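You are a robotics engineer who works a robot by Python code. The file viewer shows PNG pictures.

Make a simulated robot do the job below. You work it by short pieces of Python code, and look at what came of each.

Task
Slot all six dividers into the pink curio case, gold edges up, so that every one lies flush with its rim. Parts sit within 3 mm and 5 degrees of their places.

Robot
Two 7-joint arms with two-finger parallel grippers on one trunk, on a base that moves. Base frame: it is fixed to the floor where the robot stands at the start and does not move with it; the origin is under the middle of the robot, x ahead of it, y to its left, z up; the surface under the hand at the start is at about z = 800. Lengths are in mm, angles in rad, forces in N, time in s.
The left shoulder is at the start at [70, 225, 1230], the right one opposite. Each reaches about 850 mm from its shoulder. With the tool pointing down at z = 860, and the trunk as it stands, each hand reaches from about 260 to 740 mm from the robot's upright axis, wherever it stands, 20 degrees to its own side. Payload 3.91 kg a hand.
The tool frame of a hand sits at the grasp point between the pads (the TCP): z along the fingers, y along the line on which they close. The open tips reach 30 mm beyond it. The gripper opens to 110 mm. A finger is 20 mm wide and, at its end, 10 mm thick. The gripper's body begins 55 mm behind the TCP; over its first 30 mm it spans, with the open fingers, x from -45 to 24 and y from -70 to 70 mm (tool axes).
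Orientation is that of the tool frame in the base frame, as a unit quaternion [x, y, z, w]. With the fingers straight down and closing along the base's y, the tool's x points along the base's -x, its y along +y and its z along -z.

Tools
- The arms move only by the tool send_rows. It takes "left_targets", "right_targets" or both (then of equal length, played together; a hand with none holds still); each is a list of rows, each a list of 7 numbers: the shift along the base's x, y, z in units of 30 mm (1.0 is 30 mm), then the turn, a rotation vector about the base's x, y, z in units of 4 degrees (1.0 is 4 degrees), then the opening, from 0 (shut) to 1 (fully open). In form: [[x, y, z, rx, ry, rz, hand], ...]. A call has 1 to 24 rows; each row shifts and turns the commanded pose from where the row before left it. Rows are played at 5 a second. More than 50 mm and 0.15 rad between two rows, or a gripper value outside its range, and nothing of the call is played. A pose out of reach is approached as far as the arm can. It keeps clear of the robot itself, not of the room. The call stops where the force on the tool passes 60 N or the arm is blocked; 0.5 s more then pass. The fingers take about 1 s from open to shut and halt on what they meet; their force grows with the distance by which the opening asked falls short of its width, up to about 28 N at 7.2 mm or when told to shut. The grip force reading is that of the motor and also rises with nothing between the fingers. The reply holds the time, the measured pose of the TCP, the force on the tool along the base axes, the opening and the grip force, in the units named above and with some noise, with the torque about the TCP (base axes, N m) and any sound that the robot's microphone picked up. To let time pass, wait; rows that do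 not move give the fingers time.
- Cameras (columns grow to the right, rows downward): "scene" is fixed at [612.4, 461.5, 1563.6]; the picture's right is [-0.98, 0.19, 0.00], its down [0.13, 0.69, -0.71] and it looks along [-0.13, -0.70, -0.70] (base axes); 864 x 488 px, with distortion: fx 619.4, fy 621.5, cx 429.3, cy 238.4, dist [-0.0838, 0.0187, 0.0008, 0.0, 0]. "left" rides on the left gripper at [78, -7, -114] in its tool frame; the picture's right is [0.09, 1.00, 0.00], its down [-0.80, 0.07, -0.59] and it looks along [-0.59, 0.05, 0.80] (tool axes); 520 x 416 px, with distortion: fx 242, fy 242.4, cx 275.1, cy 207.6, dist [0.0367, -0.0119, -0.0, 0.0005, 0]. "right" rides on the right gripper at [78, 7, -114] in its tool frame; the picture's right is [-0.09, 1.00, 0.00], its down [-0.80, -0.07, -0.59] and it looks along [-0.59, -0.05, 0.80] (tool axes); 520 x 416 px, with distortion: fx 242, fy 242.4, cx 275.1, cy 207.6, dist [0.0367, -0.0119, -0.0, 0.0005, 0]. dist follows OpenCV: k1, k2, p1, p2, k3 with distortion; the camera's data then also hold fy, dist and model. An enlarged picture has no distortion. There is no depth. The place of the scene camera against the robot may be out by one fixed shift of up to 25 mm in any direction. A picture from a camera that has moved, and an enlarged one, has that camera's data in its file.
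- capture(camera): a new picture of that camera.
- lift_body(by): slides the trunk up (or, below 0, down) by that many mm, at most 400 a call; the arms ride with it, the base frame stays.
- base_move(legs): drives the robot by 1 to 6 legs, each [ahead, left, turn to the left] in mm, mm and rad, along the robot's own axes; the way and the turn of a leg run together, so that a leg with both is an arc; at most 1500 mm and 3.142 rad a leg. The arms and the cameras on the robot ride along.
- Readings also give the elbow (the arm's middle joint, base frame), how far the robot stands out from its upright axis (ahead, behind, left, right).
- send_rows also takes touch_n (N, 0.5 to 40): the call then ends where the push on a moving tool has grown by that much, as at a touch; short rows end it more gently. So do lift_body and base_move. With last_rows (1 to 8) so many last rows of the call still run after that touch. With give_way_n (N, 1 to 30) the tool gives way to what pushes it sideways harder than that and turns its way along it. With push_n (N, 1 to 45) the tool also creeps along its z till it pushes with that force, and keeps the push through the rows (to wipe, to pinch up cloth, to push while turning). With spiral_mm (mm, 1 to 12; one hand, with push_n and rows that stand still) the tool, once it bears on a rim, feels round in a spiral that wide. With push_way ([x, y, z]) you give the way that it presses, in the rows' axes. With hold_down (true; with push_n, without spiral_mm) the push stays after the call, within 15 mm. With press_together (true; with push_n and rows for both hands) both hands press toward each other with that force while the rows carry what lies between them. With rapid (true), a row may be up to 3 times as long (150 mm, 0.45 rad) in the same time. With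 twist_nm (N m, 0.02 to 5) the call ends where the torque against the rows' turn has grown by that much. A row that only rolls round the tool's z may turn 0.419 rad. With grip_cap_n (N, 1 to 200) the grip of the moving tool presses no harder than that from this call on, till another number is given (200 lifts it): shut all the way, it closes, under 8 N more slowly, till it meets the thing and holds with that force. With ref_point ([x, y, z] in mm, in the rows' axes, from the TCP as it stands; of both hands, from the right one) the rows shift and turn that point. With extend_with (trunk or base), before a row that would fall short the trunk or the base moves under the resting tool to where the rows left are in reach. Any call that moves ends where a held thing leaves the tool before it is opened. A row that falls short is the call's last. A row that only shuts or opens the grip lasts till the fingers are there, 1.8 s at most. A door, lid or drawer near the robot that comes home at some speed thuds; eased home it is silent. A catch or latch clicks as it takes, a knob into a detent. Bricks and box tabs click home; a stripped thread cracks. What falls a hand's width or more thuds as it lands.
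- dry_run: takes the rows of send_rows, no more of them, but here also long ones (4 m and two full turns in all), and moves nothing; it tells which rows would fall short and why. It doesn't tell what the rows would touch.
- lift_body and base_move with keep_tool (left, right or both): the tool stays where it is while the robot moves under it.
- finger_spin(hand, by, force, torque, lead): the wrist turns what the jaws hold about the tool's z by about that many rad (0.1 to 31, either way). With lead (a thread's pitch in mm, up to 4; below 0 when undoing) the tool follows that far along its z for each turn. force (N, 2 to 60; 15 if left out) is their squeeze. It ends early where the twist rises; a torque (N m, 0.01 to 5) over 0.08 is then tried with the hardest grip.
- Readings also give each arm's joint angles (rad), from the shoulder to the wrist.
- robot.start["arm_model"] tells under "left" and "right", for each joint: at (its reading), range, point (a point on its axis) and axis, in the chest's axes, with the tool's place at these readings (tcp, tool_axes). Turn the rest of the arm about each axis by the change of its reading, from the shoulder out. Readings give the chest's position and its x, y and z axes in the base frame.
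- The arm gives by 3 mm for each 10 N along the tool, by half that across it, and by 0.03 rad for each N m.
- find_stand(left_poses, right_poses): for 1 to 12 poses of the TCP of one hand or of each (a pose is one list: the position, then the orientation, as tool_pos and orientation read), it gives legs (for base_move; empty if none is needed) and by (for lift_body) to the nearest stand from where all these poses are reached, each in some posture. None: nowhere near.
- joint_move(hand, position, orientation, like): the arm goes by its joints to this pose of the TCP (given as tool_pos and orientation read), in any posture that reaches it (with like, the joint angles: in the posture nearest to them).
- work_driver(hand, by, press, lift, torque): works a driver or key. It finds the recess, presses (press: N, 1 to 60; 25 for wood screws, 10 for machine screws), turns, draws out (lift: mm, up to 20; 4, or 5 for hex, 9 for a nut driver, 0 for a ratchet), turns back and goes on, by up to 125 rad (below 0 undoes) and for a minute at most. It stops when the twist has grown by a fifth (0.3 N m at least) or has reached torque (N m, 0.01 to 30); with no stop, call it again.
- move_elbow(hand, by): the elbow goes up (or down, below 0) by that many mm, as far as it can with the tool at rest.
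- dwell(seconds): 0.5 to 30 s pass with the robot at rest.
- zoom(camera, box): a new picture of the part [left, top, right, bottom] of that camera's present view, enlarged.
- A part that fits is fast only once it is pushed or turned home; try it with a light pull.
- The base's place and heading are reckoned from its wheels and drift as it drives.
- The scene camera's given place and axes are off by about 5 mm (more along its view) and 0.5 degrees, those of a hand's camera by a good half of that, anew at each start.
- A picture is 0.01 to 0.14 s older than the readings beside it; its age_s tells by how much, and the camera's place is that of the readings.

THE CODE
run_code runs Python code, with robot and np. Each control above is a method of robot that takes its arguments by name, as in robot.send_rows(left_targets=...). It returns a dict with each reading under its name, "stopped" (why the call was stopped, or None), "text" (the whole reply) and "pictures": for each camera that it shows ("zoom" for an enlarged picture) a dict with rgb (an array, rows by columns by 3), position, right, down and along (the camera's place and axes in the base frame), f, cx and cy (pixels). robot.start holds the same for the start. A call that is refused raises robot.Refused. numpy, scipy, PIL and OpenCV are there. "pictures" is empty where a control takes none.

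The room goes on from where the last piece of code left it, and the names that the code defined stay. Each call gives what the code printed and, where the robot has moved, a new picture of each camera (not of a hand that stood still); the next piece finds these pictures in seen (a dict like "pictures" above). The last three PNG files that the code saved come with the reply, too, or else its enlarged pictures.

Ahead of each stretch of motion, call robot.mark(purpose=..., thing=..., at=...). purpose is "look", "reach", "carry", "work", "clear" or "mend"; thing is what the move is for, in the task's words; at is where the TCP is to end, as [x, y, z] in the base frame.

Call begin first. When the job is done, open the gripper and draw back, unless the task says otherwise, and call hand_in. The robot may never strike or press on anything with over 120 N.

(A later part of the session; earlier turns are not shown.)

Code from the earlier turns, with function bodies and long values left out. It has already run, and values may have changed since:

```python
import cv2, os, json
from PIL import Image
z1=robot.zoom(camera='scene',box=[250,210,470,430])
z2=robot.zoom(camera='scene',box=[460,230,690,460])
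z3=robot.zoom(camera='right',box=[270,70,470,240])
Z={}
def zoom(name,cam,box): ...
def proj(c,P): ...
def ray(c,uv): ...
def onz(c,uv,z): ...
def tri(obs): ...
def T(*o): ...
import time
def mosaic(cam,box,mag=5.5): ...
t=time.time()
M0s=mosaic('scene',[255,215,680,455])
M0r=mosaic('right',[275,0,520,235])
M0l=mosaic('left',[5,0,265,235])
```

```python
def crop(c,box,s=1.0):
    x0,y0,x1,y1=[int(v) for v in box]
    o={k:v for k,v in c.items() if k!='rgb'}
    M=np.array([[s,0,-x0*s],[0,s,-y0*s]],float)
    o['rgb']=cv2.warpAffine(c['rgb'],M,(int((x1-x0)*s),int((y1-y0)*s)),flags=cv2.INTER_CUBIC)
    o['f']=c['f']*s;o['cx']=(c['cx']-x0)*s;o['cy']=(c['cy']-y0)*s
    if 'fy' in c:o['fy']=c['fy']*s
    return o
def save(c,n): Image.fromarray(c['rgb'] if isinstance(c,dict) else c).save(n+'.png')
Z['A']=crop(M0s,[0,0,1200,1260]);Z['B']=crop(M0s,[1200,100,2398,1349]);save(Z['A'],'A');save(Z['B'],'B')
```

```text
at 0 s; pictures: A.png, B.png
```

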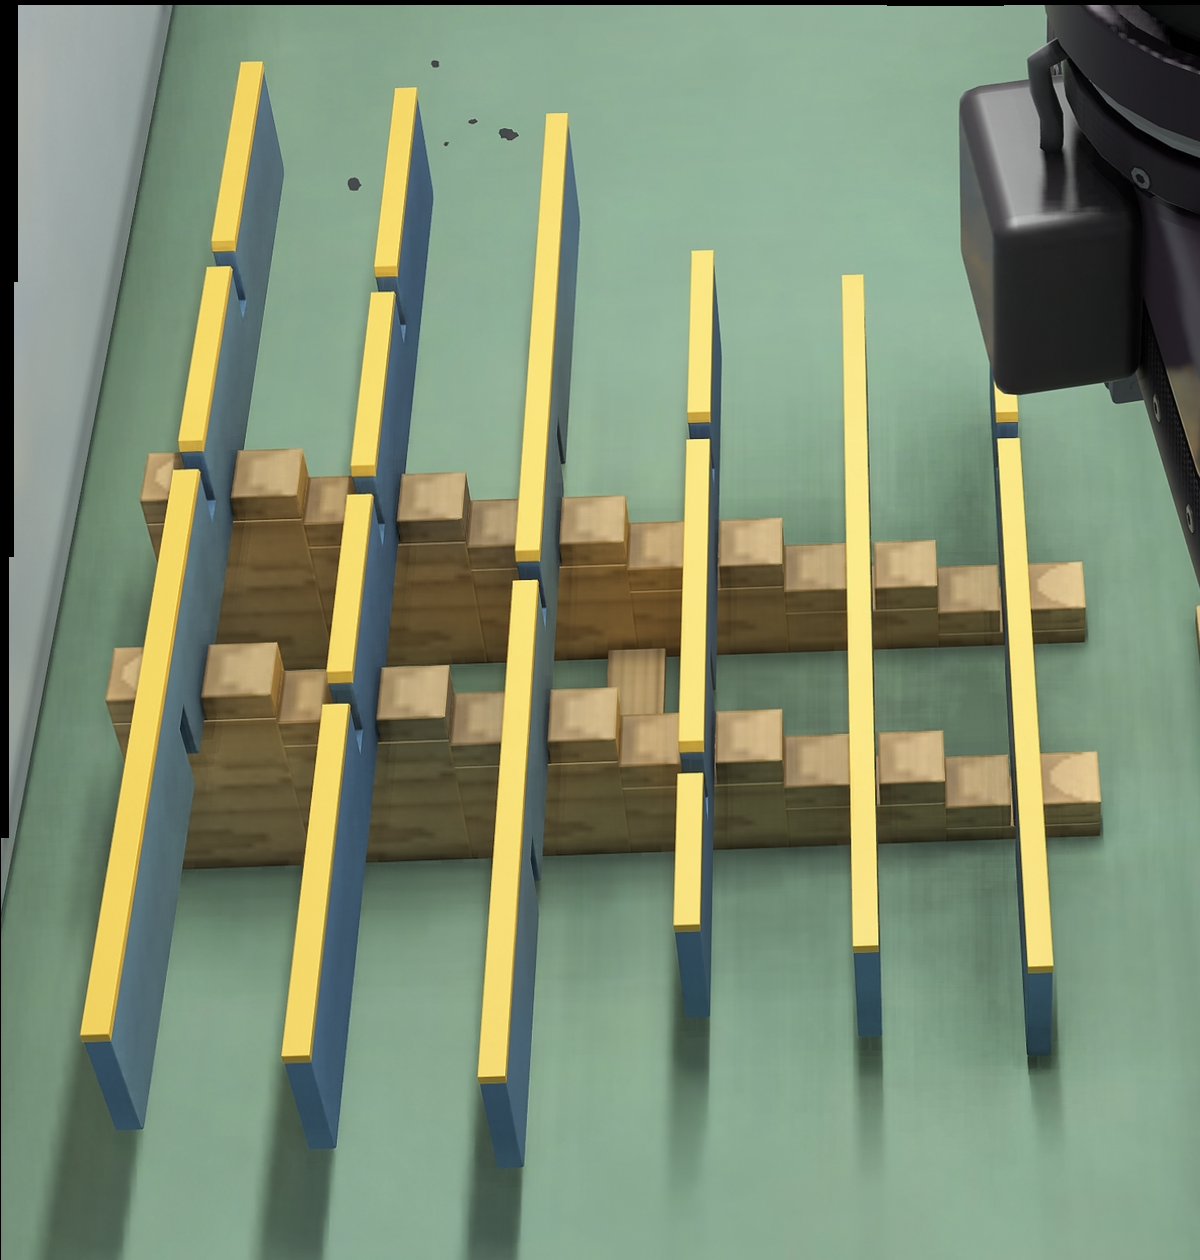

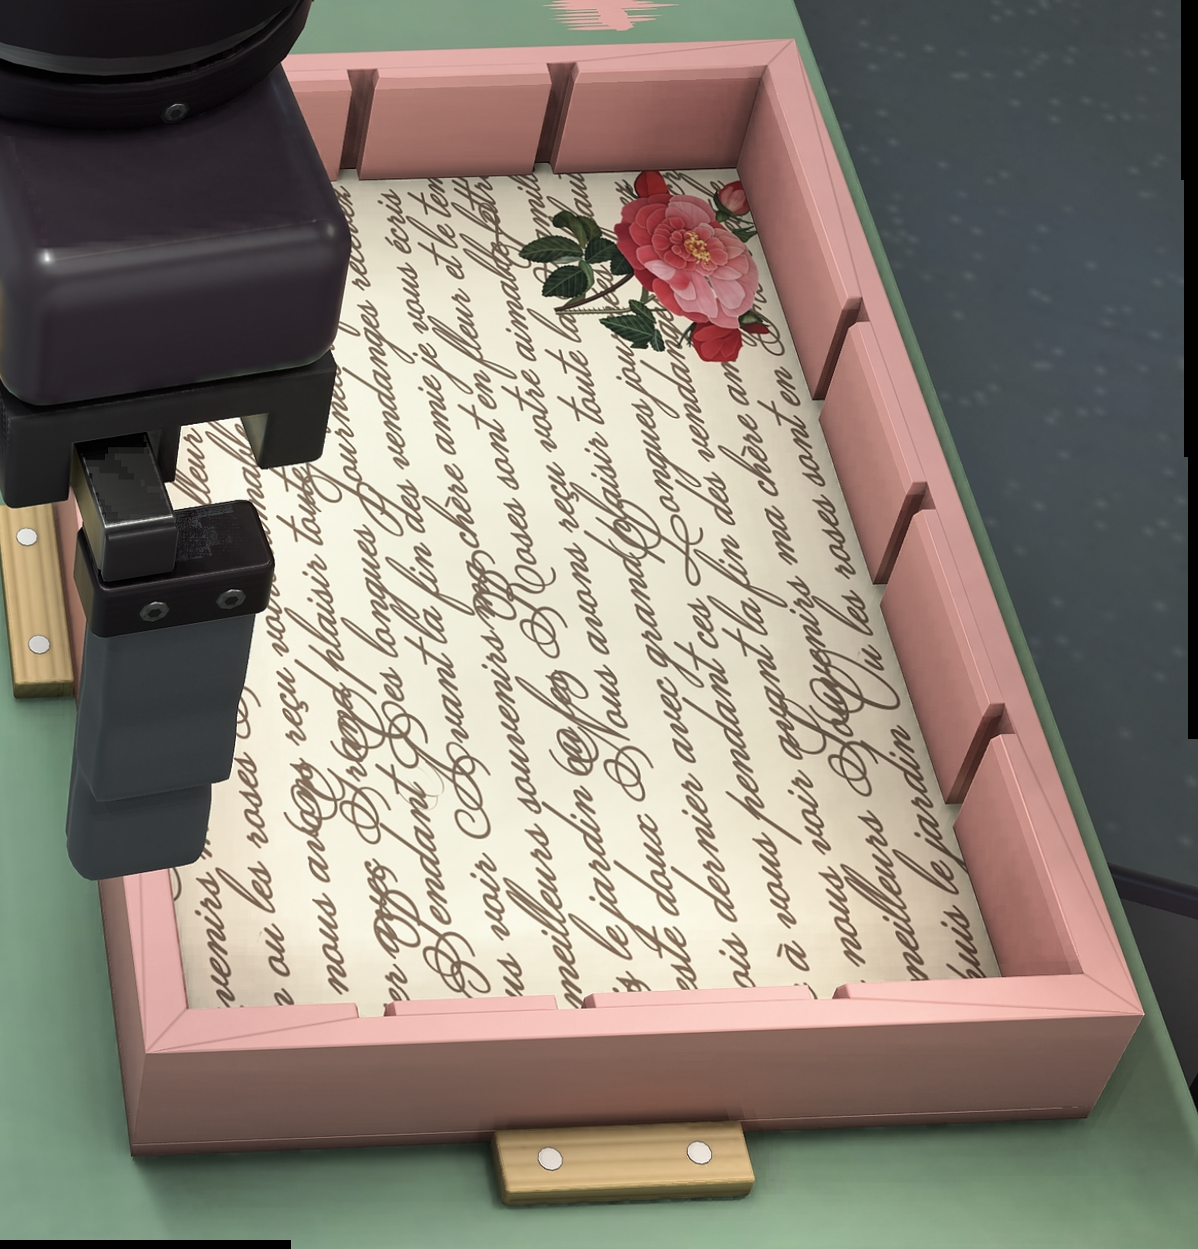

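```python
from scipy.optimize import least_squares
from scipy.spatial.transform import Rotation as Rot
def Rz(t): c,s=np.cos(t),np.sin(t); return np.array([[c,-s,0],[s,c,0],[0,0,1.]])
par0=dict(cx=315,cy=-50,th=-0.147,A=115,B=161,w=12,zr=850,zf=806,zt=800,U1=-50,U2=10,U3=55,V1=-40,V2=25,V3=90,gd=6,gwt=10,t=7,Ls=217,Ll=308)
for i,n in enumerate(['S1','S2','S3','L1','L2','L3']):
    par0.update({n+'x':492+41.5*i,n+'y':-77-6*i,n+'th':-0.147,n+'z':854+12*i})
for c in ('scene','left','right'):
    for k in range(6): par0[c+str(k)]=0.
def cp(p,u,v,z): return np.array([p['cx'],p['cy'],0])+Rz(p['th'])@np.array([u,v,z])
def dp(p,n,su,v,dz=0): return np.array([p[n+'x'],p[n+'y'],p[n+'z']])+Rz(p[n+'th'])@np.array([su*p['t']/2,v,dz])
def dL(p,n): return p['Ls'] if n[0]=='S' else p['Ll']
def corr(c,p,cam=None):
    cam=cam or c['cam']
    o=dict(c); e=np.array([p[cam+str(k)] for k in range(6)])
    R=np.stack([c['right'],c['down'],c['along']],1)
    uu,_,vv=np.linalg.svd(R);R=uu@vv
    o['position']=c['position']+R@e[:3]
    R2=R@Rot.from_rotvec(e[3:]/1000).as_matrix()
    o['right'],o['down'],o['along']=R2.T
    return o
OBS=[]
def ob(c,uv,f,s=1.5): OBS.append((c,np.array(uv,float),f,s))
B=Z['B'];A=Z['A']
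oc=lambda a,b:(lambda p:cp(p,a*p['A'],b*p['B'],p['zr']))
ic=lambda a,b,z='zr':(lambda p:cp(p,a*(p['A']-p['w']),b*(p['B']-p['w']),p[z]))
bc=lambda a,b:(lambda p:cp(p,a*p['A'],b*p['B'],p['zt']))
gU=lambda n,b,s:(lambda p:cp(p,p[n]+s*p['gwt']/2,b*(p['B']-p['w']+p['gd']),p['zr']))
gV=lambda n,a,s:(lambda p:cp(p,a*(p['A']-p['w']+p['gd']),p[n]+s*p['gwt']/2,p['zr']))
de=lambda n,su,sv:(lambda p:dp(p,n,su,sv*dL(p,n)/2))
for uv,f in [((146,1052),oc(1,1)),((1144,1014),oc(-1,1)),((794,39),oc(-1,-1)),((188,1009),ic(1,1)),((1083,974),ic(-1,1)),((765,66),ic(-1,-1)),((738,167),ic(-1,-1,'zf')),((132,1157),bc(1,1)),((1087,1117),bc(-1,1)),
  ((547,63),gU('U1',-1,1)),((577,62),gU('U1',-1,-1)),((347,69),gU('U2',-1,1)),((377,68),gU('U2',-1,-1)),
  ((861,297),gV('V1',-1,-1)),((871,321),gV('V1',-1,1)),((926,482),gV('V2',-1,-1)),((936,508),gV('V2',-1,1)),((1004,703),gV('V3',-1,-1)),((1015,733),gV('V3',-1,1))]: ob(B,uv,f)
for uv,f in [((106,294),oc(1,-1)),((152,250),ic(1,-1)),((1255,376),oc(1,1)),((1241,330),ic(1,1)),((485,292),gV('V1',1,-1)),((517,294),gV('V1',1,1)),((719,308),gV('V2',1,-1)),((751,310),gV('V2',1,1)),((968,326),gV('V3',1,-1)),((1000,328),gV('V3',1,1)),((157,28),gU('U3',-1,-1)),((154,57),gU('U3',-1,1))]: ob(M0r,uv,f)
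for uv,f in [((1319,261),oc(1,1)),((1283,197),ic(1,1)),((657,35),gV('V2',1,-1)),((698,47),gV('V2',1,1)),((967,126),gV('V3',1,-1)),((1006,137),gV('V3',1,1))]: ob(M0l,uv,f)
for n,q in dict(L3=[(241,62),(263,62),(81,1035),(110,1034)],L2=[(395,88),(417,88),(282,1057),(311,1056)],L1=[(546,114),(568,113),(478,1077),(506,1076)],S3=[(692,251),(713,251),(674,926),(700,925)],S2=[(842,275),(863,275),(853,947),(879,946)],S1=[None,None,(1027,967),(1053,966)]).items():
    for uv,s in zip(q,[(1,-1),(-1,-1),(1,1),(-1,1)]):
        if uv: ob(A,uv,de(n,*s))
for c,D in [(M0r,dict(S1=[(253,561),(251,581),(961,605),(953,625)],S2=[(237,711),(235,730),(918,752),(911,770)],S3=[(220,851),(219,868),(879,888),(873,904)],L1=[(73,975),(72,991),(970,1022),(964,1037)],L2=[(63,1098),(62,1112)],L3=[(55,1213),(54,1226)])),
  (M0l,dict(S1=[(203,257),(210,282),(1088,482),(1088,505)],S2=[(218,446),(223,470),(1067,647),(1067,668)],S3=[(231,621),(236,641),(1049,799),(1048,819)],L1=[(64,745),(70,764),(1177,971),(1176,990)],L2=[(82,898),(87,914),(1156,1100),(1155,1117)],L3=[(99,1039),(104,1054),(1135,1222),(1134,1237)]))]:
    for n,q in D.items():
        for uv,s in zip(q,[(-1,-1),(1,-1),(-1,1),(1,1)]): ob(c,uv,de(n,*s))
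PRI={}
for k in range(3):
    PRI['scene%d'%k]=(0,12);PRI['scene%d'%(k+3)]=(0,7)
    for c in('left','right'): PRI[c+str(k)]=(0,2.5);PRI[c+str(k+3)]=(0,4.5)
def fit(p0,obs=None,free=None,extra=None):
    obs=OBS if obs is None else obs
    ks=free or list(p0)
    def res(x):
        p=dict(p0);p.update(zip(ks,x));r=[];cache={}
        for c,uv,f,s in obs:
            if id(c) not in cache: cache[id(c)]=corr(c,p)
            r+=list((proj(cache[id(c)],f(p))[0]-uv)/s)
        for k,(m,s) in PRI.items():
            if k in ks: r.append((p[k]-m)/s)
        if extra: r+=list(extra(p))
        return np.array(r)
    s=least_squares(res,[p0[k] for k in ks],x_scale='jac')
    p=dict(p0);p.update(zip(ks,s.x))
    sd=dict(zip(ks,np.sqrt(np.diag(np.linalg.pinv(s.jac.T@s.jac)))))
    return p,sd,s.fun
P,SD,r=fit(par0)
print('rms',np.sqrt(np.mean(r**2)),np.abs(r).max())
print(', '.join(f'{k}={P[k]:.4f}±{SD[k]:.4f}' if 'th' in k else f'{k}={P[k]:.2f}±{SD[k]:.2f}' for k in P))
```

```text
rms 0.6654391030679688 4.995951141456469
cx=309.53±2.16, cy=-48.91±1.85, th=-0.1492±0.0029, A=115.23±1.05, B=159.78±1.40, w=10.76±0.17, zr=854.16±4.11, zf=810.45±4.53, zt=805.04±4.56, U1=-44.55±0.54, U2=14.78±0.39, U3=62.33±0.65, V1=-54.21±0.53, V2=9.73±0.23, V3=78.91±0.71, gd=3.92±0.15, gwt=8.30±0.18, t=5.92±0.12, Ls=216.60±1.89, Ll=305.28±2.67, S1x=490.04±2.20, S1y=-76.11±1.87, S1th=-0.1489±0.0030, S1z=854.08±4.14, S2x=531.03±2.36, S2y=-82.23±1.89, S2th=-0.1487±0.0030, S2z=865.94±4.04, S3x=571.96±2.56, S3y=-88.35±1.92, S3th=-0.1483±0.0030, S3z=877.74±3.95, L1x=612.89±2.80, L1y=-94.52±1.98, L1th=-0.1486±0.0030, L1z=889.88±3.88, L2x=653.77±3.06, L2y=-100.65±2.01, L2th=-0.1484±0.0031, L2z=901.67±3.78, L3x=694.74±3.34, L3y=-106.81±2.06, L3th=-0.1486±0.0031, L3z=913.59±3.69, scene0=11.16±2.87, scene1=-4.94±2.60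, scene2=0.39±5.55, scene3=-2.96±1.56, scene4=-1.37±2.59, scene5=2.89±2.25, left0=-0.42±2.28, left1=0.63±1.95, left2=3.27±1.84, left3=0.51±2.86, left4=2.42±2.29, left5=0.36±2.43, right0=0.09±2.42, right1=-0.33±1.95, right2=-2.88±1.82, right3=2.47±3.19, right4=0.30±2.45, right5=-1.26±2.40
at 0 s; pictures: none, as the robot has not moved
```

```python
def ortho(c,O,ex,ey,xr,yr,s=4):
    xs=np.arange(xr[0],xr[1],1/s);ys=np.arange(yr[0],yr[1],1/s)
    X,Y=np.meshgrid(xs,ys);Pp=O+X[...,None]*ex+Y[...,None]*ey
    uv=proj(c,Pp.reshape(-1,3)).reshape(*X.shape,2).astype(np.float32)
    return cv2.remap(c['rgb'],uv[...,0],uv[...,1],cv2.INTER_CUBIC)
NM=['S1','S2','S3','L1','L2','L3']
for nm,c in(('fl',M0l),('fr',M0r)):
    rows=[]
    for n in NM:
        im=ortho(corr(c,P),dp(P,n,-1,0),Rz(P[n+'th'])[:,1],np.array([0,0,-1.]),(-165,165),(-5,52),4).copy()
        for v in range(-160,161,10): cv2.line(im,(int((v+165)*4),0),(int((v+165)*4),10 if v%50 else 20),(255,0,0),1)
        for z in range(0,51,5): cv2.line(im,(0,(z+5)*4),(20 if z%10==0 else 10,(z+5)*4),(255,0,0),1)
        cv2.putText(im,n,(30,60),0,1,(255,255,255),2)
        rows.append(im)
    save(np.vstack(rows),nm)
# notch centres from the scene view (top edges)
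As=corr(A,P)
for n,pts in dict(L3=[((224,241),(219,267)),((191,441),(187,470))],L2=[((387,267),(383,292)),((364,466),(360,495)),((341,671),(337,705))],L1=[((528,551),(526,581))],S3=[((699,412),(698,439)),((692,741),(690,774))],S1=[((1006,412),(1008,439))]).items():
    print(n,[[round(float((Rz(P[n+'th']).T@(onz(As,q,P[n+'z'])-dp(P,n,0,0)))[1]),1) for q in pr] for pr in pts])
```

```text
L3 [[-83.6, -74.1], [-14.4, -5.0]]
L2 [[-83.4, -74.4], [-14.4, -5.0], [49.4, 59.3]]
L1 [[5.4, 14.9]]
S3 [[-49.4, -40.0], [56.3, 65.9]]
S1 [[-66.0, -56.3]]
at 0 s; pictures: fl.png, fr.png
```

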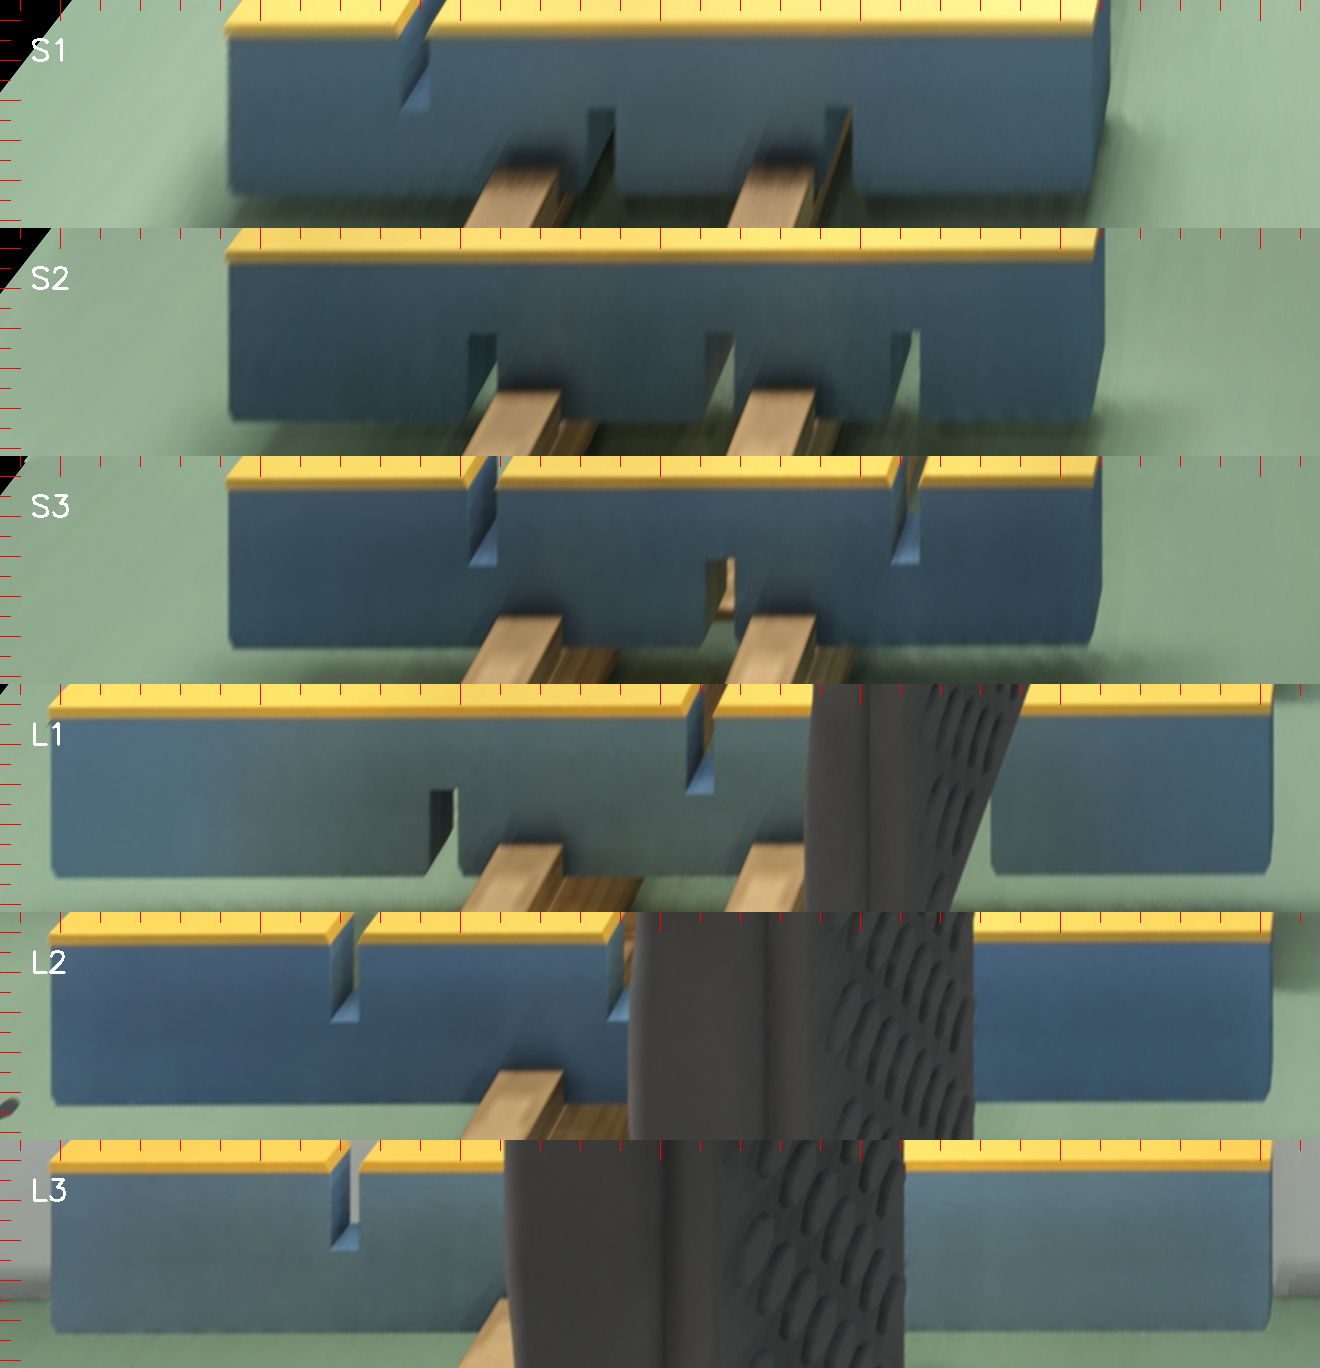

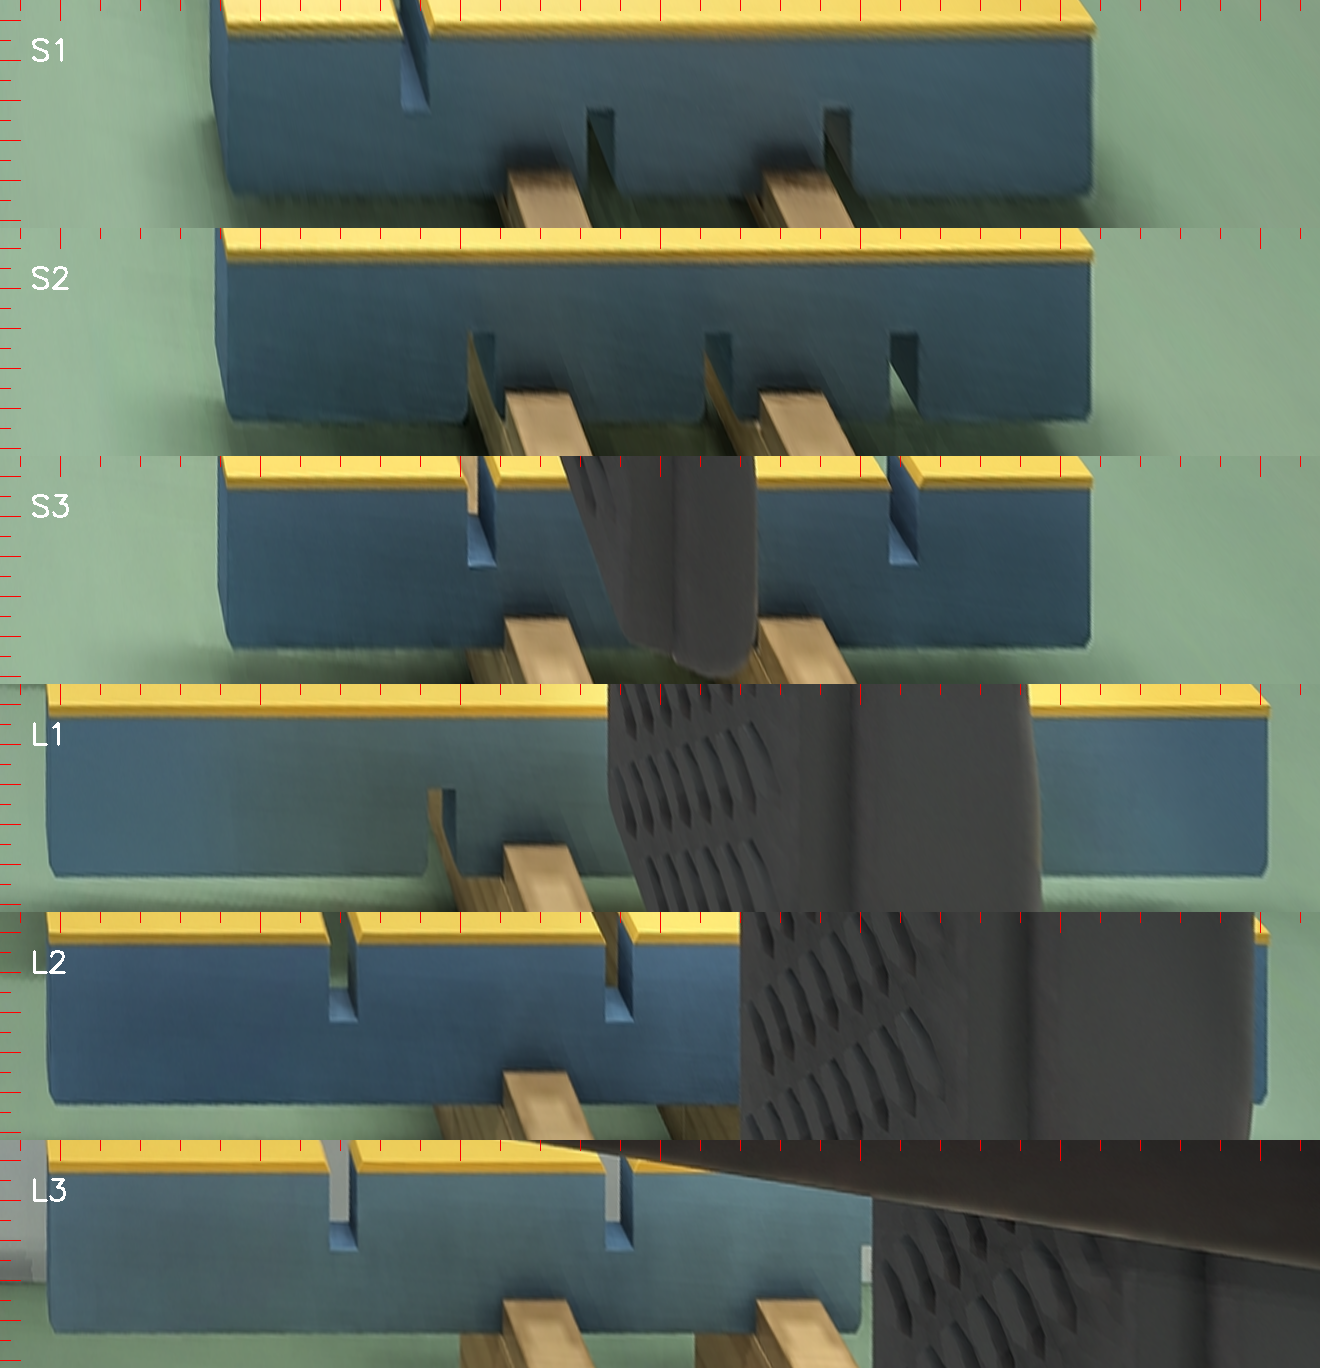

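```python
As=corr(A,P)
Rc=Rz(P['th']);C0=np.array([P['cx'],P['cy'],0])
for q in [(173,5),(0,915)]:
    w_=onz(As,q,P['zt']);print('wall',w_,Rc.T@(w_-C0))
for n in NM: print(n,Rc.T@(dp(P,n,0,0)-C0))
cr=corr(M0r,P);cl=corr(M0l,P)
print('post S1',[ (Rc.T@(tri([(cr,a),(cl,b)])[0]-C0)) for a,b in [((462,491),(564,249)),((515,491),(624,262)),((657,502),(809,313)),((712,503),(869,327))]])
print('post L2',[ (Rc.T@(tri([(cr,a),(cl,b)])[0]-C0)) for a,b in [((371,1057),(566,921)),((412,1059),(615,931))]])
Q0=Rot.from_quat([0,1,0,0])
def Rt(psi): return Rot.from_euler('z',psi)*Q0
def yaw_of(q):
    x=Rot.from_quat(q).as_matrix()[:,0]; return np.arctan2(-x[1],-x[0])
def long_rows(p0,psi0,wps):
    rows=[];p=np.array(p0,float);ps=psi0
    for q,s in wps:
        q=np.array(q,float);k=max(1,int(np.ceil(abs(s-ps)/1.6)))
        for i in range(k): rows.append(list((q-p)/30/k)+[0,0,np.degrees(s-ps)/4/k,0.2])
        p=q;ps=s
    return rows
th=P['th'];d90=np.pi/2
def rk(n,v,dz): return dp(P,n,0,v,dz)
for hand,sg in(('right',1),('left',-1)):
    a=th+sg*d90;b=a+sg*np.pi
    wps=[(rk('L2',8,70),a),(rk('L2',8,4),a),(rk('L2',8,80),a),(cp(P,P['U2'],-8,930),b),(cp(P,P['U2'],-8,858),b),(cp(P,P['U2'],-8,930),b)]
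    o=robot.dry_run(**{hand+'_targets':long_rows(robot.start[hand+'_tool_pos'],0,wps)});print(hand,o['text'])
```

```text
wall [ 708.6  -409.79  805.04] [ 448.29 -297.53  805.04]
wall [760.68 -64.97 805.04] [448.52  51.2  805.04]
S1 [182.55  -0.06 854.08]
S2 [224.    -0.01 865.94]
S3 [265.38   0.01 877.74]
L1 [306.77   0.   889.88]
L2 [348.11   0.01 901.67]
L3 [389.53   0.02 913.59]
post S1 [array([163.32, -40.06, 819.01]), array([162.19, -24.01, 820.55]), array([163.13,  22.73, 817.82]), array([162.2 ,  39.35, 819.53])]
post L2 [array([343.45, -39.37, 868.87]), array([343.13, -24.47, 869.41])]
right right hand would fall short: row 1, 2, 3, 4, 5, 6, 7 (row 1: joint 2, 5 at its end (1 is at the shoulder); short by 196.0 mm and 0.855 rad; another posture of the arm reaches the last pose; with extend_with the robot looks for a place from which the rows are in reach)
left left hand would fall short: row 2, 3, 4, 5 (row 2: the arm would meet the robot's body; short by 79.0 mm and 0.419 rad; another posture of the arm reaches the last pose; with extend_with the robot looks for a place from which the rows are in reach)
at 0 s; pictures: scene
```

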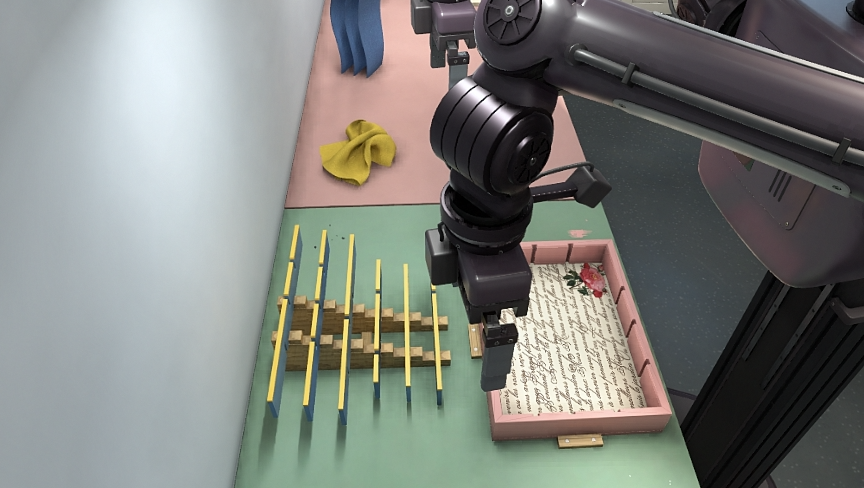

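```python
AM=robot.start['arm_model']
CH0=np.array(robot.start['chest position']);CA0=np.array(robot.start['chest axes']).T
def fk(hand,q,full=False):
    m=AM[hand];R=np.eye(3);t=np.zeros(3);pts=[];axs=[]
    for i in range(7):
        a=np.array(m['axis'][i]);a=a/np.linalg.norm(a);p=np.array(m['point'][i])
        pts.append(R@p+t);axs.append(R@a)
        Ri=Rot.from_rotvec(a*(q[i]-m['at'][i])).as_matrix()
        t=R@(p-Ri@p)+t;R=R@Ri
    pos=R@np.array(m['tcp'])+t;Ro=R@np.array(m['tool_axes']).T
    return (pos,Ro,np.array(pts),np.array(axs)) if full else (pos,Ro)
for h in('left','right'):
    p,R=fk(h,robot.start[h+'_joint angles']);print(h,CH0+CA0@p,robot.start[h+'_tool_pos'],CH0+CA0.T@p)
    p,R,pts,axs=fk(h,np.zeros(7),True);print(p,'\n',R,'\n',pts,'\n',axs)
def ik(hand,pos,R,q0,dz=0,base=(0,0,0),w=0.0,iters=80):
    Rb=Rz(base[2]);pos=Rb.T@(np.array(pos)-[base[0],base[1],0])-np.array([1.,0,1230+dz]);R=Rb.T@R
    rg=np.array(AM[hand]['range']);q=np.array(q0,float)
    for it in range(iters):
        p,Ro,pts,axs=fk(hand,q,True)
        e=np.r_[(pos-p)/300,Rot.from_matrix(R@Ro.T).as_rotvec()]
        J=np.vstack([np.cross(axs,p-pts).T/300,axs.T])
        Jp=J.T@np.linalg.inv(J@J.T+1e-4*np.eye(6))
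        dq=Jp@e
        if w:
            m1=q-rg[:,0];m2=rg[:,1]-q
            g=np.exp(-m1/0.2)-np.exp(-m2/0.2)
            dq+= (np.eye(7)-Jp@J)@g*w*(1 if it<iters-8 else 0)
        n=np.abs(dq).max()
        if n>0.3:dq*=0.3/n
        q=np.clip(q+dq,rg[:,0],rg[:,1])
        if not w and np.linalg.norm(e)<1e-5:break
    return q,np.linalg.norm(e),np.minimum(q-rg[:,0],rg[:,1]-q).min(),pts[3]+[1,0,1230+dz]
rng=np.random.default_rng(0)
def postures(hand,pos,psi,dz=0,n=25,base=(0,0,0)):
    rg=np.array(AM[hand]['range']);out=[]
    for i in range(n):
        q,e,m,el=ik(hand,pos,Rt(psi).as_matrix(),rng.uniform(rg[:,0],rg[:,1]),dz,base,w=0.3)
        if e<2e-3 and not any(np.abs(q-o[0]).max()<0.3 for o in out): out.append((q,m,el))
    return out
for hand in('right','left'):
  for nm,pos in(('L3',rk('L3',8,4)),('U1',cp(P,P['U1'],-8,858))):
    for ps in(th+d90,th-d90):
        for o in postures(hand,pos,ps,n=12): print(hand,nm,round(np.degrees(ps)),o[0],round(o[1],2),o[2])
```

```text
left [ 494.01  131.09 1137.48] [497.7, 131.1, 1135.4] [ 494.72  131.   1141.15]
[  68.48  225.1  -849.7 ] 
 [[-1. -0.  0.]
 [-0.  1. -0.]
 [-0. -0. -1.]] 
 [[  65.1   155.6     0.4 ]
 [  65.05  225.6     0.41]
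 [  65.44  225.56  -89.64]
 [  86.29  225.48 -299.58]
 [  67.42  225.33 -584.66]
 [  67.65  225.26 -659.69]
 [  67.89  225.2  -714.69]] 
 [[ 0. -1.  0.]
 [ 1.  0.  0.]
 [-0.  0.  1.]
 [ 0. -1.  0.]
 [ 1. -0.  0.]
 [-0. -1.  0.]
 [-0.  0.  1.]]
right [ 439.5  -255.77 1159.17] [444.1, -255.6, 1157.3] [ 440.04 -255.84 1162.81]
[  68.34 -225.03 -849.31] 
 [[-1.  0.  0.]
 [ 0.  1. -0.]
 [-0. -0. -1.]] 
 [[  65.1  -154.4     0.5 ]
 [  65.08 -224.4     0.6 ]
 [  65.44 -224.51  -89.36]
 [  86.29 -224.61 -299.28]
 [  67.42 -224.75 -584.27]
 [  67.67 -224.85 -659.3 ]
 [  67.9  -224.92 -714.3 ]] 
 [[ 0. -1.  0.]
 [-1.  0. -0.]
 [ 0. -0. -1.]
 [-0. -1.  0.]
 [-1.  0. -0.]
 [-0. -1.  0.]
 [ 0. -0. -1.]]
right L3 81 [ 1.14 -0.17 -0.08  0.42 -0.05 -1.57 -1.18] 0.23 [ 343.3  -170.88 1127.42]
right L3 -99 [ 1.15 -0.17 -0.07  0.41 -0.13 -1.57  2.03] 0.23 [ 344.24 -173.24 1128.77]
right U1 81 [ 1.71  0.25 -2.13  2.21 -1.06 -0.19  2.03] 0.3 [ 359.63 -281.21 1261.36]
right U1 -99 [ 0.12  0.45 -1.14  2.24  0.81 -1.99  2.12] 0.02 [ 108.88 -340.06  956.44]
right U1 -99 [-0.09  0.36 -0.9   2.26  0.42 -1.94  2.27] 0.06 [  52.73 -316.34  944.7 ]
right U1 -99 [ 1.71  0.25 -2.13  2.22 -1.06 -0.19 -1.11] 0.3 [ 359.6  -280.97 1262.03]
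right U1 -99 [-0.23  0.25 -0.73  2.27  0.09 -1.93  2.41] 0.08 [  14.12 -286.5   941.09]
left U1 81 [ 1.69 -0.09 -2.04  1.96 -1.08 -0.06 -1.29] 0.31 [ 362.27  181.48 1257.76]
left U1 81 [ 0.02  0.1  -1.03  2.03  0.19 -1.96  2.27] 0.04 [ 84.12 237.89 930.47]
left U1 81 [ 0.22  0.16 -1.24  2.    0.66 -2.    2.04] 0.0 [137.68 255.36 939.84]
left U1 -99 [ 0.02  0.1  -1.02  2.03  0.18 -1.96 -0.86] 0.04 [ 82.88 237.27 930.37]
left U1 -99 [ 1.69 -0.09 -2.04  1.96 -1.08 -0.06  1.85] 0.31 [ 362.35  181.79 1257.43]
at 0 s; pictures: none, as the robot has not moved
```

```python
def pose(p,psi): return list(np.round(p,1))+list(Rt(psi).as_quat())
poses=[pose(rk('L3',8,4),th+d90),pose(rk('L3',8,50),th+d90),pose(rk('L2',8,70),th+d90),pose(cp(P,P['U1'],-8,858),th-d90),pose(cp(P,P['U1'],-8,930),th-d90),pose(cp(P,-12,P['V1'],858),th),pose(cp(P,-12,P['V3'],858),th)]
poses=[[float(v) for v in p] for p in poses]
print(robot.find_stand(right_poses=poses)['text']);print(robot.find_stand(left_poses=poses)['text'])
qr=np.array(robot.start['right_joint angles']);pr=np.array(robot.start['right_tool_pos'])
for tgt in [rk('L2',8,80),np.array([560,-150,1050.]),np.array([480,-250,1100.])]:
  for ps in(th+d90,th-d90):
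    for q,m,el in postures('right',tgt,ps,n=14):
        path=np.array([fk('right',qr+(q-qr)*s)[0]+[1,0,1230] for s in np.linspace(0,1,21)])
        d=(tgt-pr)/np.linalg.norm(tgt-pr);t_=np.clip((path-pr)@d,0,np.linalg.norm(tgt-pr));dev=np.linalg.norm(path-pr-t_[:,None]*d,axis=1)
        print(tgt,round(np.degrees(ps)),q,round(m,2),el,'dev',dev.max().round(),'zmin',path[:,2].min().round(),'xmax',path[:,0].max().round())
g=robot.zoom(camera='scene',box=[380,130,640,400])['pictures']['zoom'];Z['g']=g
g2=robot.zoom(camera='scene',box=[600,150,864,488])['pictures']['zoom'];Z['g2']=g2
```

```text
legs: [[75.0, -75.0, 0.0], [0.0, 0.0, 0.524]]
by: 100.0
legs: [[150.0, -75.0, 0.0], [0.0, 0.0, -0.524]]
by: 200.0
[654.95 -92.74 981.67] 81 [ 0.97 -0.16 -0.27  0.91  0.41 -1.91 -1.53] 0.1 [ 320.62 -171.2  1079.79] dev 461.0 zmin 931.0 xmax 691.0
[654.95 -92.74 981.67] 81 [ 0.95 -0.2  -0.03  0.93 -0.27 -1.9  -0.99] 0.1 [ 317.21 -165.48 1076.23] dev 434.0 zmin 926.0 xmax 687.0
[654.95 -92.74 981.67] -99 [ 0.96 -0.16 -0.25  0.92  0.35 -1.91  1.66] 0.1 [ 319.61 -171.15 1078.1 ] dev 457.0 zmin 930.0 xmax 692.0
[654.95 -92.74 981.67] -99 [ 1.04 -0.17 -0.38  0.78  0.81 -1.92  1.28] 0.09 [ 329.93 -167.35 1098.34] dev 493.0 zmin 929.0 xmax 688.0
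[654.95 -92.74 981.67] -99 [ 1.78 -0.14 -2.49  0.57 -1.14  0.9  -2.17] 0.07 [ 358.13 -170.02 1276.31] dev 254.0 zmin 833.0 xmax 655.0
[654.95 -92.74 981.67] -99 [ 0.95 -0.2  -0.01  0.92 -0.33 -1.9   2.2 ] 0.1 [ 317.83 -164.93 1077.46] dev 433.0 zmin 925.0 xmax 687.0
[654.95 -92.74 981.67] -99 [ 1.72 -0.26  2.52  0.44  1.26  0.88 -0.1 ] 0.04 [ 357.96 -158.96 1260.13] dev 835.0 zmin 796.0 xmax 655.0
[ 560. -150. 1050.] 81 [ 2.15  0.33 -2.27  1.4  -1.18  0.62  1.15] 0.29 [ 314.91 -306.18 1377.99] dev 171.0 zmin 1006.0 xmax 560.0
[ 560. -150. 1050.] -99 [ 2.15  0.33 -2.27  1.4  -1.18  0.62 -1.99] 0.29 [ 314.79 -306.13 1378.22] dev 171.0 zmin 1006.0 xmax 560.0
[ 480. -250. 1100.] 81 [-0.65  2.49  0.71  1.79 -1.22  0.63  1.09] 0.08 [ 226.81 -396.3  1417.69] dev 10.0 zmin 1100.0 xmax 480.0
[ 480. -250. 1100.] 81 [ 2.43  0.69 -2.34  1.78 -1.3   0.59  1.06] 0.16 [ 231.97 -404.83 1404.53] dev 168.0 zmin 1062.0 xmax 480.0
[ 480. -250. 1100.] -99 [-0.65  2.49  0.71  1.79 -1.22  0.63 -2.06] 0.08 [ 226.68 -396.2  1417.89] dev 10.0 zmin 1100.0 xmax 480.0
at 0 s; pictures: scene, 066_zoom.png, 067_zoom.png
```

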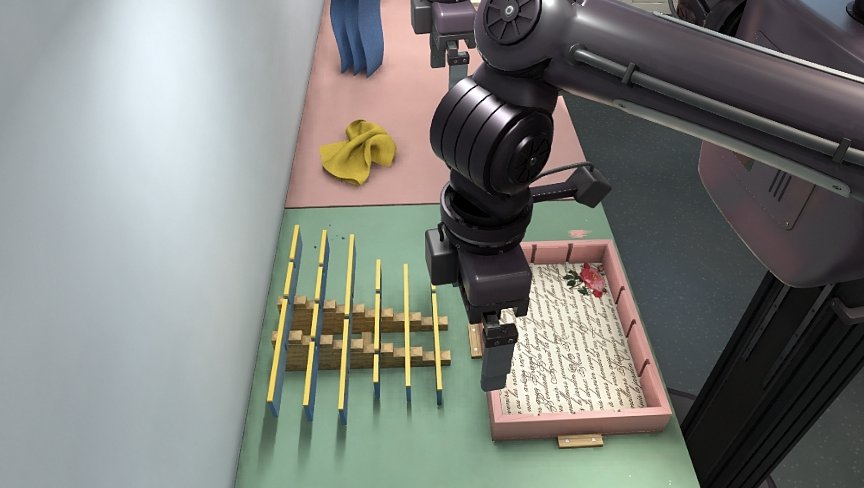

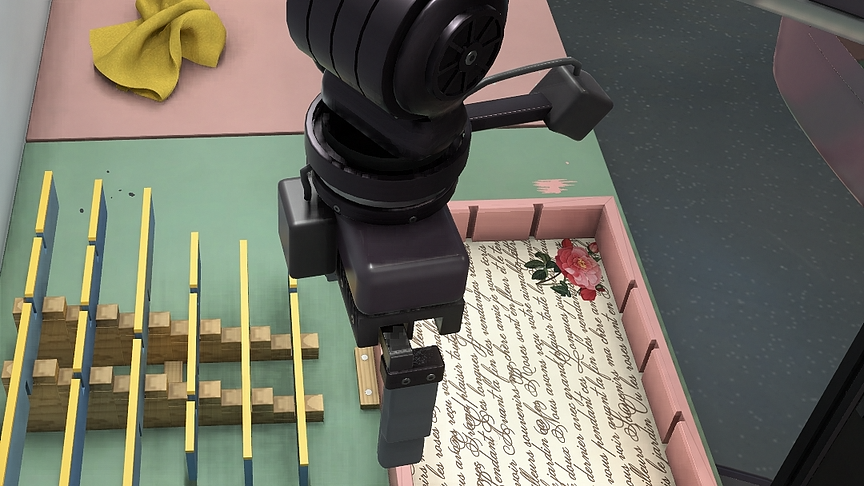

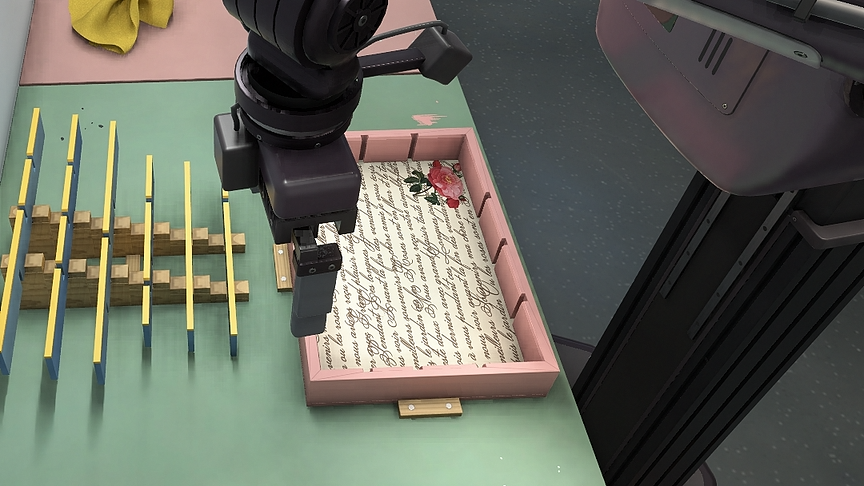

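```python
def emu(stand,wps,mirror=False):
    bx,by,bt,dz=stand
    W=[]
    for p,s in wps:
        q=Rz(bt).T@(np.array(p)-[bx,by,dz]);s2=s-bt
        if mirror: q=q*[1,-1,1];s2=-s2
        W.append((q,s2))
    rows=long_rows(robot.start['left_tool_pos'],0,W)
    return robot.dry_run(left_targets=rows)['text']
def seqA(a,b):
    return [(rk('L3',8,60),a),(rk('L3',8,4),a),(rk('L3',8,45),a),(cp(P,P['U1'],-8,930),b),(cp(P,P['U1'],-8,858),b),(cp(P,P['U1'],-8,910),b),(rk('L3',8,60),a)]
for st in [(0,0,0,0),(0,0,0,-60),(0,0,0,-120),(30,0,0,-60)]:
    print('R',st,emu(st,seqA(th+d90,th+3*d90),True)[:230]); print('R-',st,emu(st,seqA(th-d90,th+d90),True)[:230])
for st in [(0,0,-0.52,0),(0,-60,-0.52,0),(0,-60,-0.52,-60),(-20,-120,-0.45,0),(0,0,-0.7,0),(0,-60,-0.7,0),(-30,-250,-0.15,0),(-30,-250,-0.15,-60)]:
    print('L',st,emu(st,seqA(th-d90,th-3*d90))[:230])
```

```text
R (0, 0, 0, 0) left hand would fall short: row 1, 2, 3, 4, 9 (row 1: joint 3 at its end (1 is at the shoulder); short by 36.0 mm and 0.192 rad; another posture of the arm reaches the last pose; with extend_with the robot looks for a place from w
R- (0, 0, 0, 0) left hand would fall short: row 1, 2, 3, 4, 5, 10 (row 1: joint 5, 7 at its end (1 is at the shoulder); short by 49.0 mm and 0.332 rad; another posture of the arm reaches the last pose; with extend_with the robot looks for a place
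R (0, 0, 0, -60) left hand would fall short: row 1, 2, 3, 4, 9 (row 1: joint 3 at its end (1 is at the shoulder); short by 39.0 mm and 0.227 rad; another posture of the arm reaches the last pose; with extend_with the robot looks for a place from w
R- (0, 0, 0, -60) left hand would fall short: row 1, 2, 3, 4, 5, 10 (row 1: joint 5, 7 at its end (1 is at the shoulder); short by 38.0 mm and 0.297 rad; another posture of the arm reaches the last pose; with extend_with the robot looks for a place
R (0, 0, 0, -120) left hand would fall short: row 1, 2, 3, 4, 9 (row 1: joint 3 at its end (1 is at the shoulder); short by 50.0 mm and 0.332 rad; another posture of the arm reaches the last pose; with extend_with the robot looks for a place from w
R- (0, 0, 0, -120) left hand would fall short: row 1, 2, 3, 4, 5, 10 (row 1: joint 5, 7 at its end (1 is at the shoulder); short by 34.0 mm and 0.279 rad; another posture of the arm reaches the last pose; with extend_with the robot looks for a place
R (30, 0, 0, -60) every row is in reach
R- (30, 0, 0, -60) left hand would fall short: row 1, 2, 3, 4, 5, 9, 10 (row 1: joint 5, 7 at its end (1 is at the shoulder); short by 40.0 mm and 0.349 rad; another posture of the arm reaches the last pose; with extend_with the robot looks for a pl
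L (0, 0, -0.52, 0) every row is in reach
L (0, -60, -0.52, 0) left hand would fall short: row 5, 6, 7, 8 (row 5: joint 4, 5 at its end (1 is at the shoulder); short by 51.0 mm and 0.367 rad; another posture of the arm reaches the last pose; with extend_with the robot looks for a place from w
L (0, -60, -0.52, -60) left hand would fall short: row 5, 6, 7, 8 (row 5: joint 4, 5 at its end (1 is at the shoulder); short by 77.0 mm and 0.559 rad; another posture of the arm reaches the last pose; with extend_with the robot looks for a place from w
L (-20, -120, -0.45, 0) left hand would fall short: row 5, 6, 7, 8 (row 5: joint 4, 5 at its end (1 is at the shoulder); short by 59.0 mm and 0.419 rad; another posture of the arm reaches the last pose; with extend_with the robot looks for a place from w
L (0, 0, -0.7, 0) left hand would fall short: row 5, 7 (row 5: joint 4, 5 at its end (1 is at the shoulder); short by 42.0 mm and 0.279 rad; another posture of the arm reaches the last pose; with extend_with the robot looks for a place from which t
L (0, -60, -0.7, 0) left hand would fall short: row 5, 6, 7, 8 (row 5: joint 4, 5 at its end (1 is at the shoulder); short by 105.0 mm and 0.75 rad; another posture of the arm reaches the last pose; with extend_with the robot looks for a place from w
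L (-30, -250, -0.15, 0) left hand would fall short: row 1, 2, 3, 5, 7, 9 (row 1: joint 3 at its end (1 is at the shoulder); short by 24.0 mm and 0.14 rad; another posture of the arm reaches the last pose; with extend_with the robot looks for a place from
L (-30, -250, -0.15, -60) left hand would fall short: row 1, 2, 3, 5, 6, 7, 8, 9 (row 1: joint 3 at its end (1 is at the shoulder); short by 32.0 mm and 0.192 rad; another posture of the arm reaches the last pose; with extend_with the robot looks for a pla
at 0 s; pictures: scene
```

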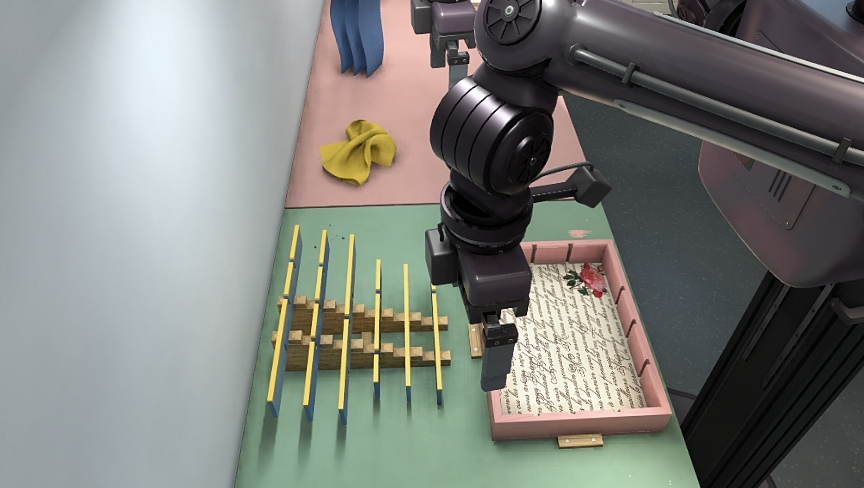

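```python
zoom('lw','left',[290,90,520,274]);zoom('lh','left',[0,130,350,410]);
Z['lh2']=mosaic('scene',[420,60,570,400],mag=3.2);save(Z['lh2'],'lh2');save(Z['lw'],'lw');save(Z['lh'],'lh')
```

```text
at 0 s; pictures: lh2.png, lw.png, lh.png
```

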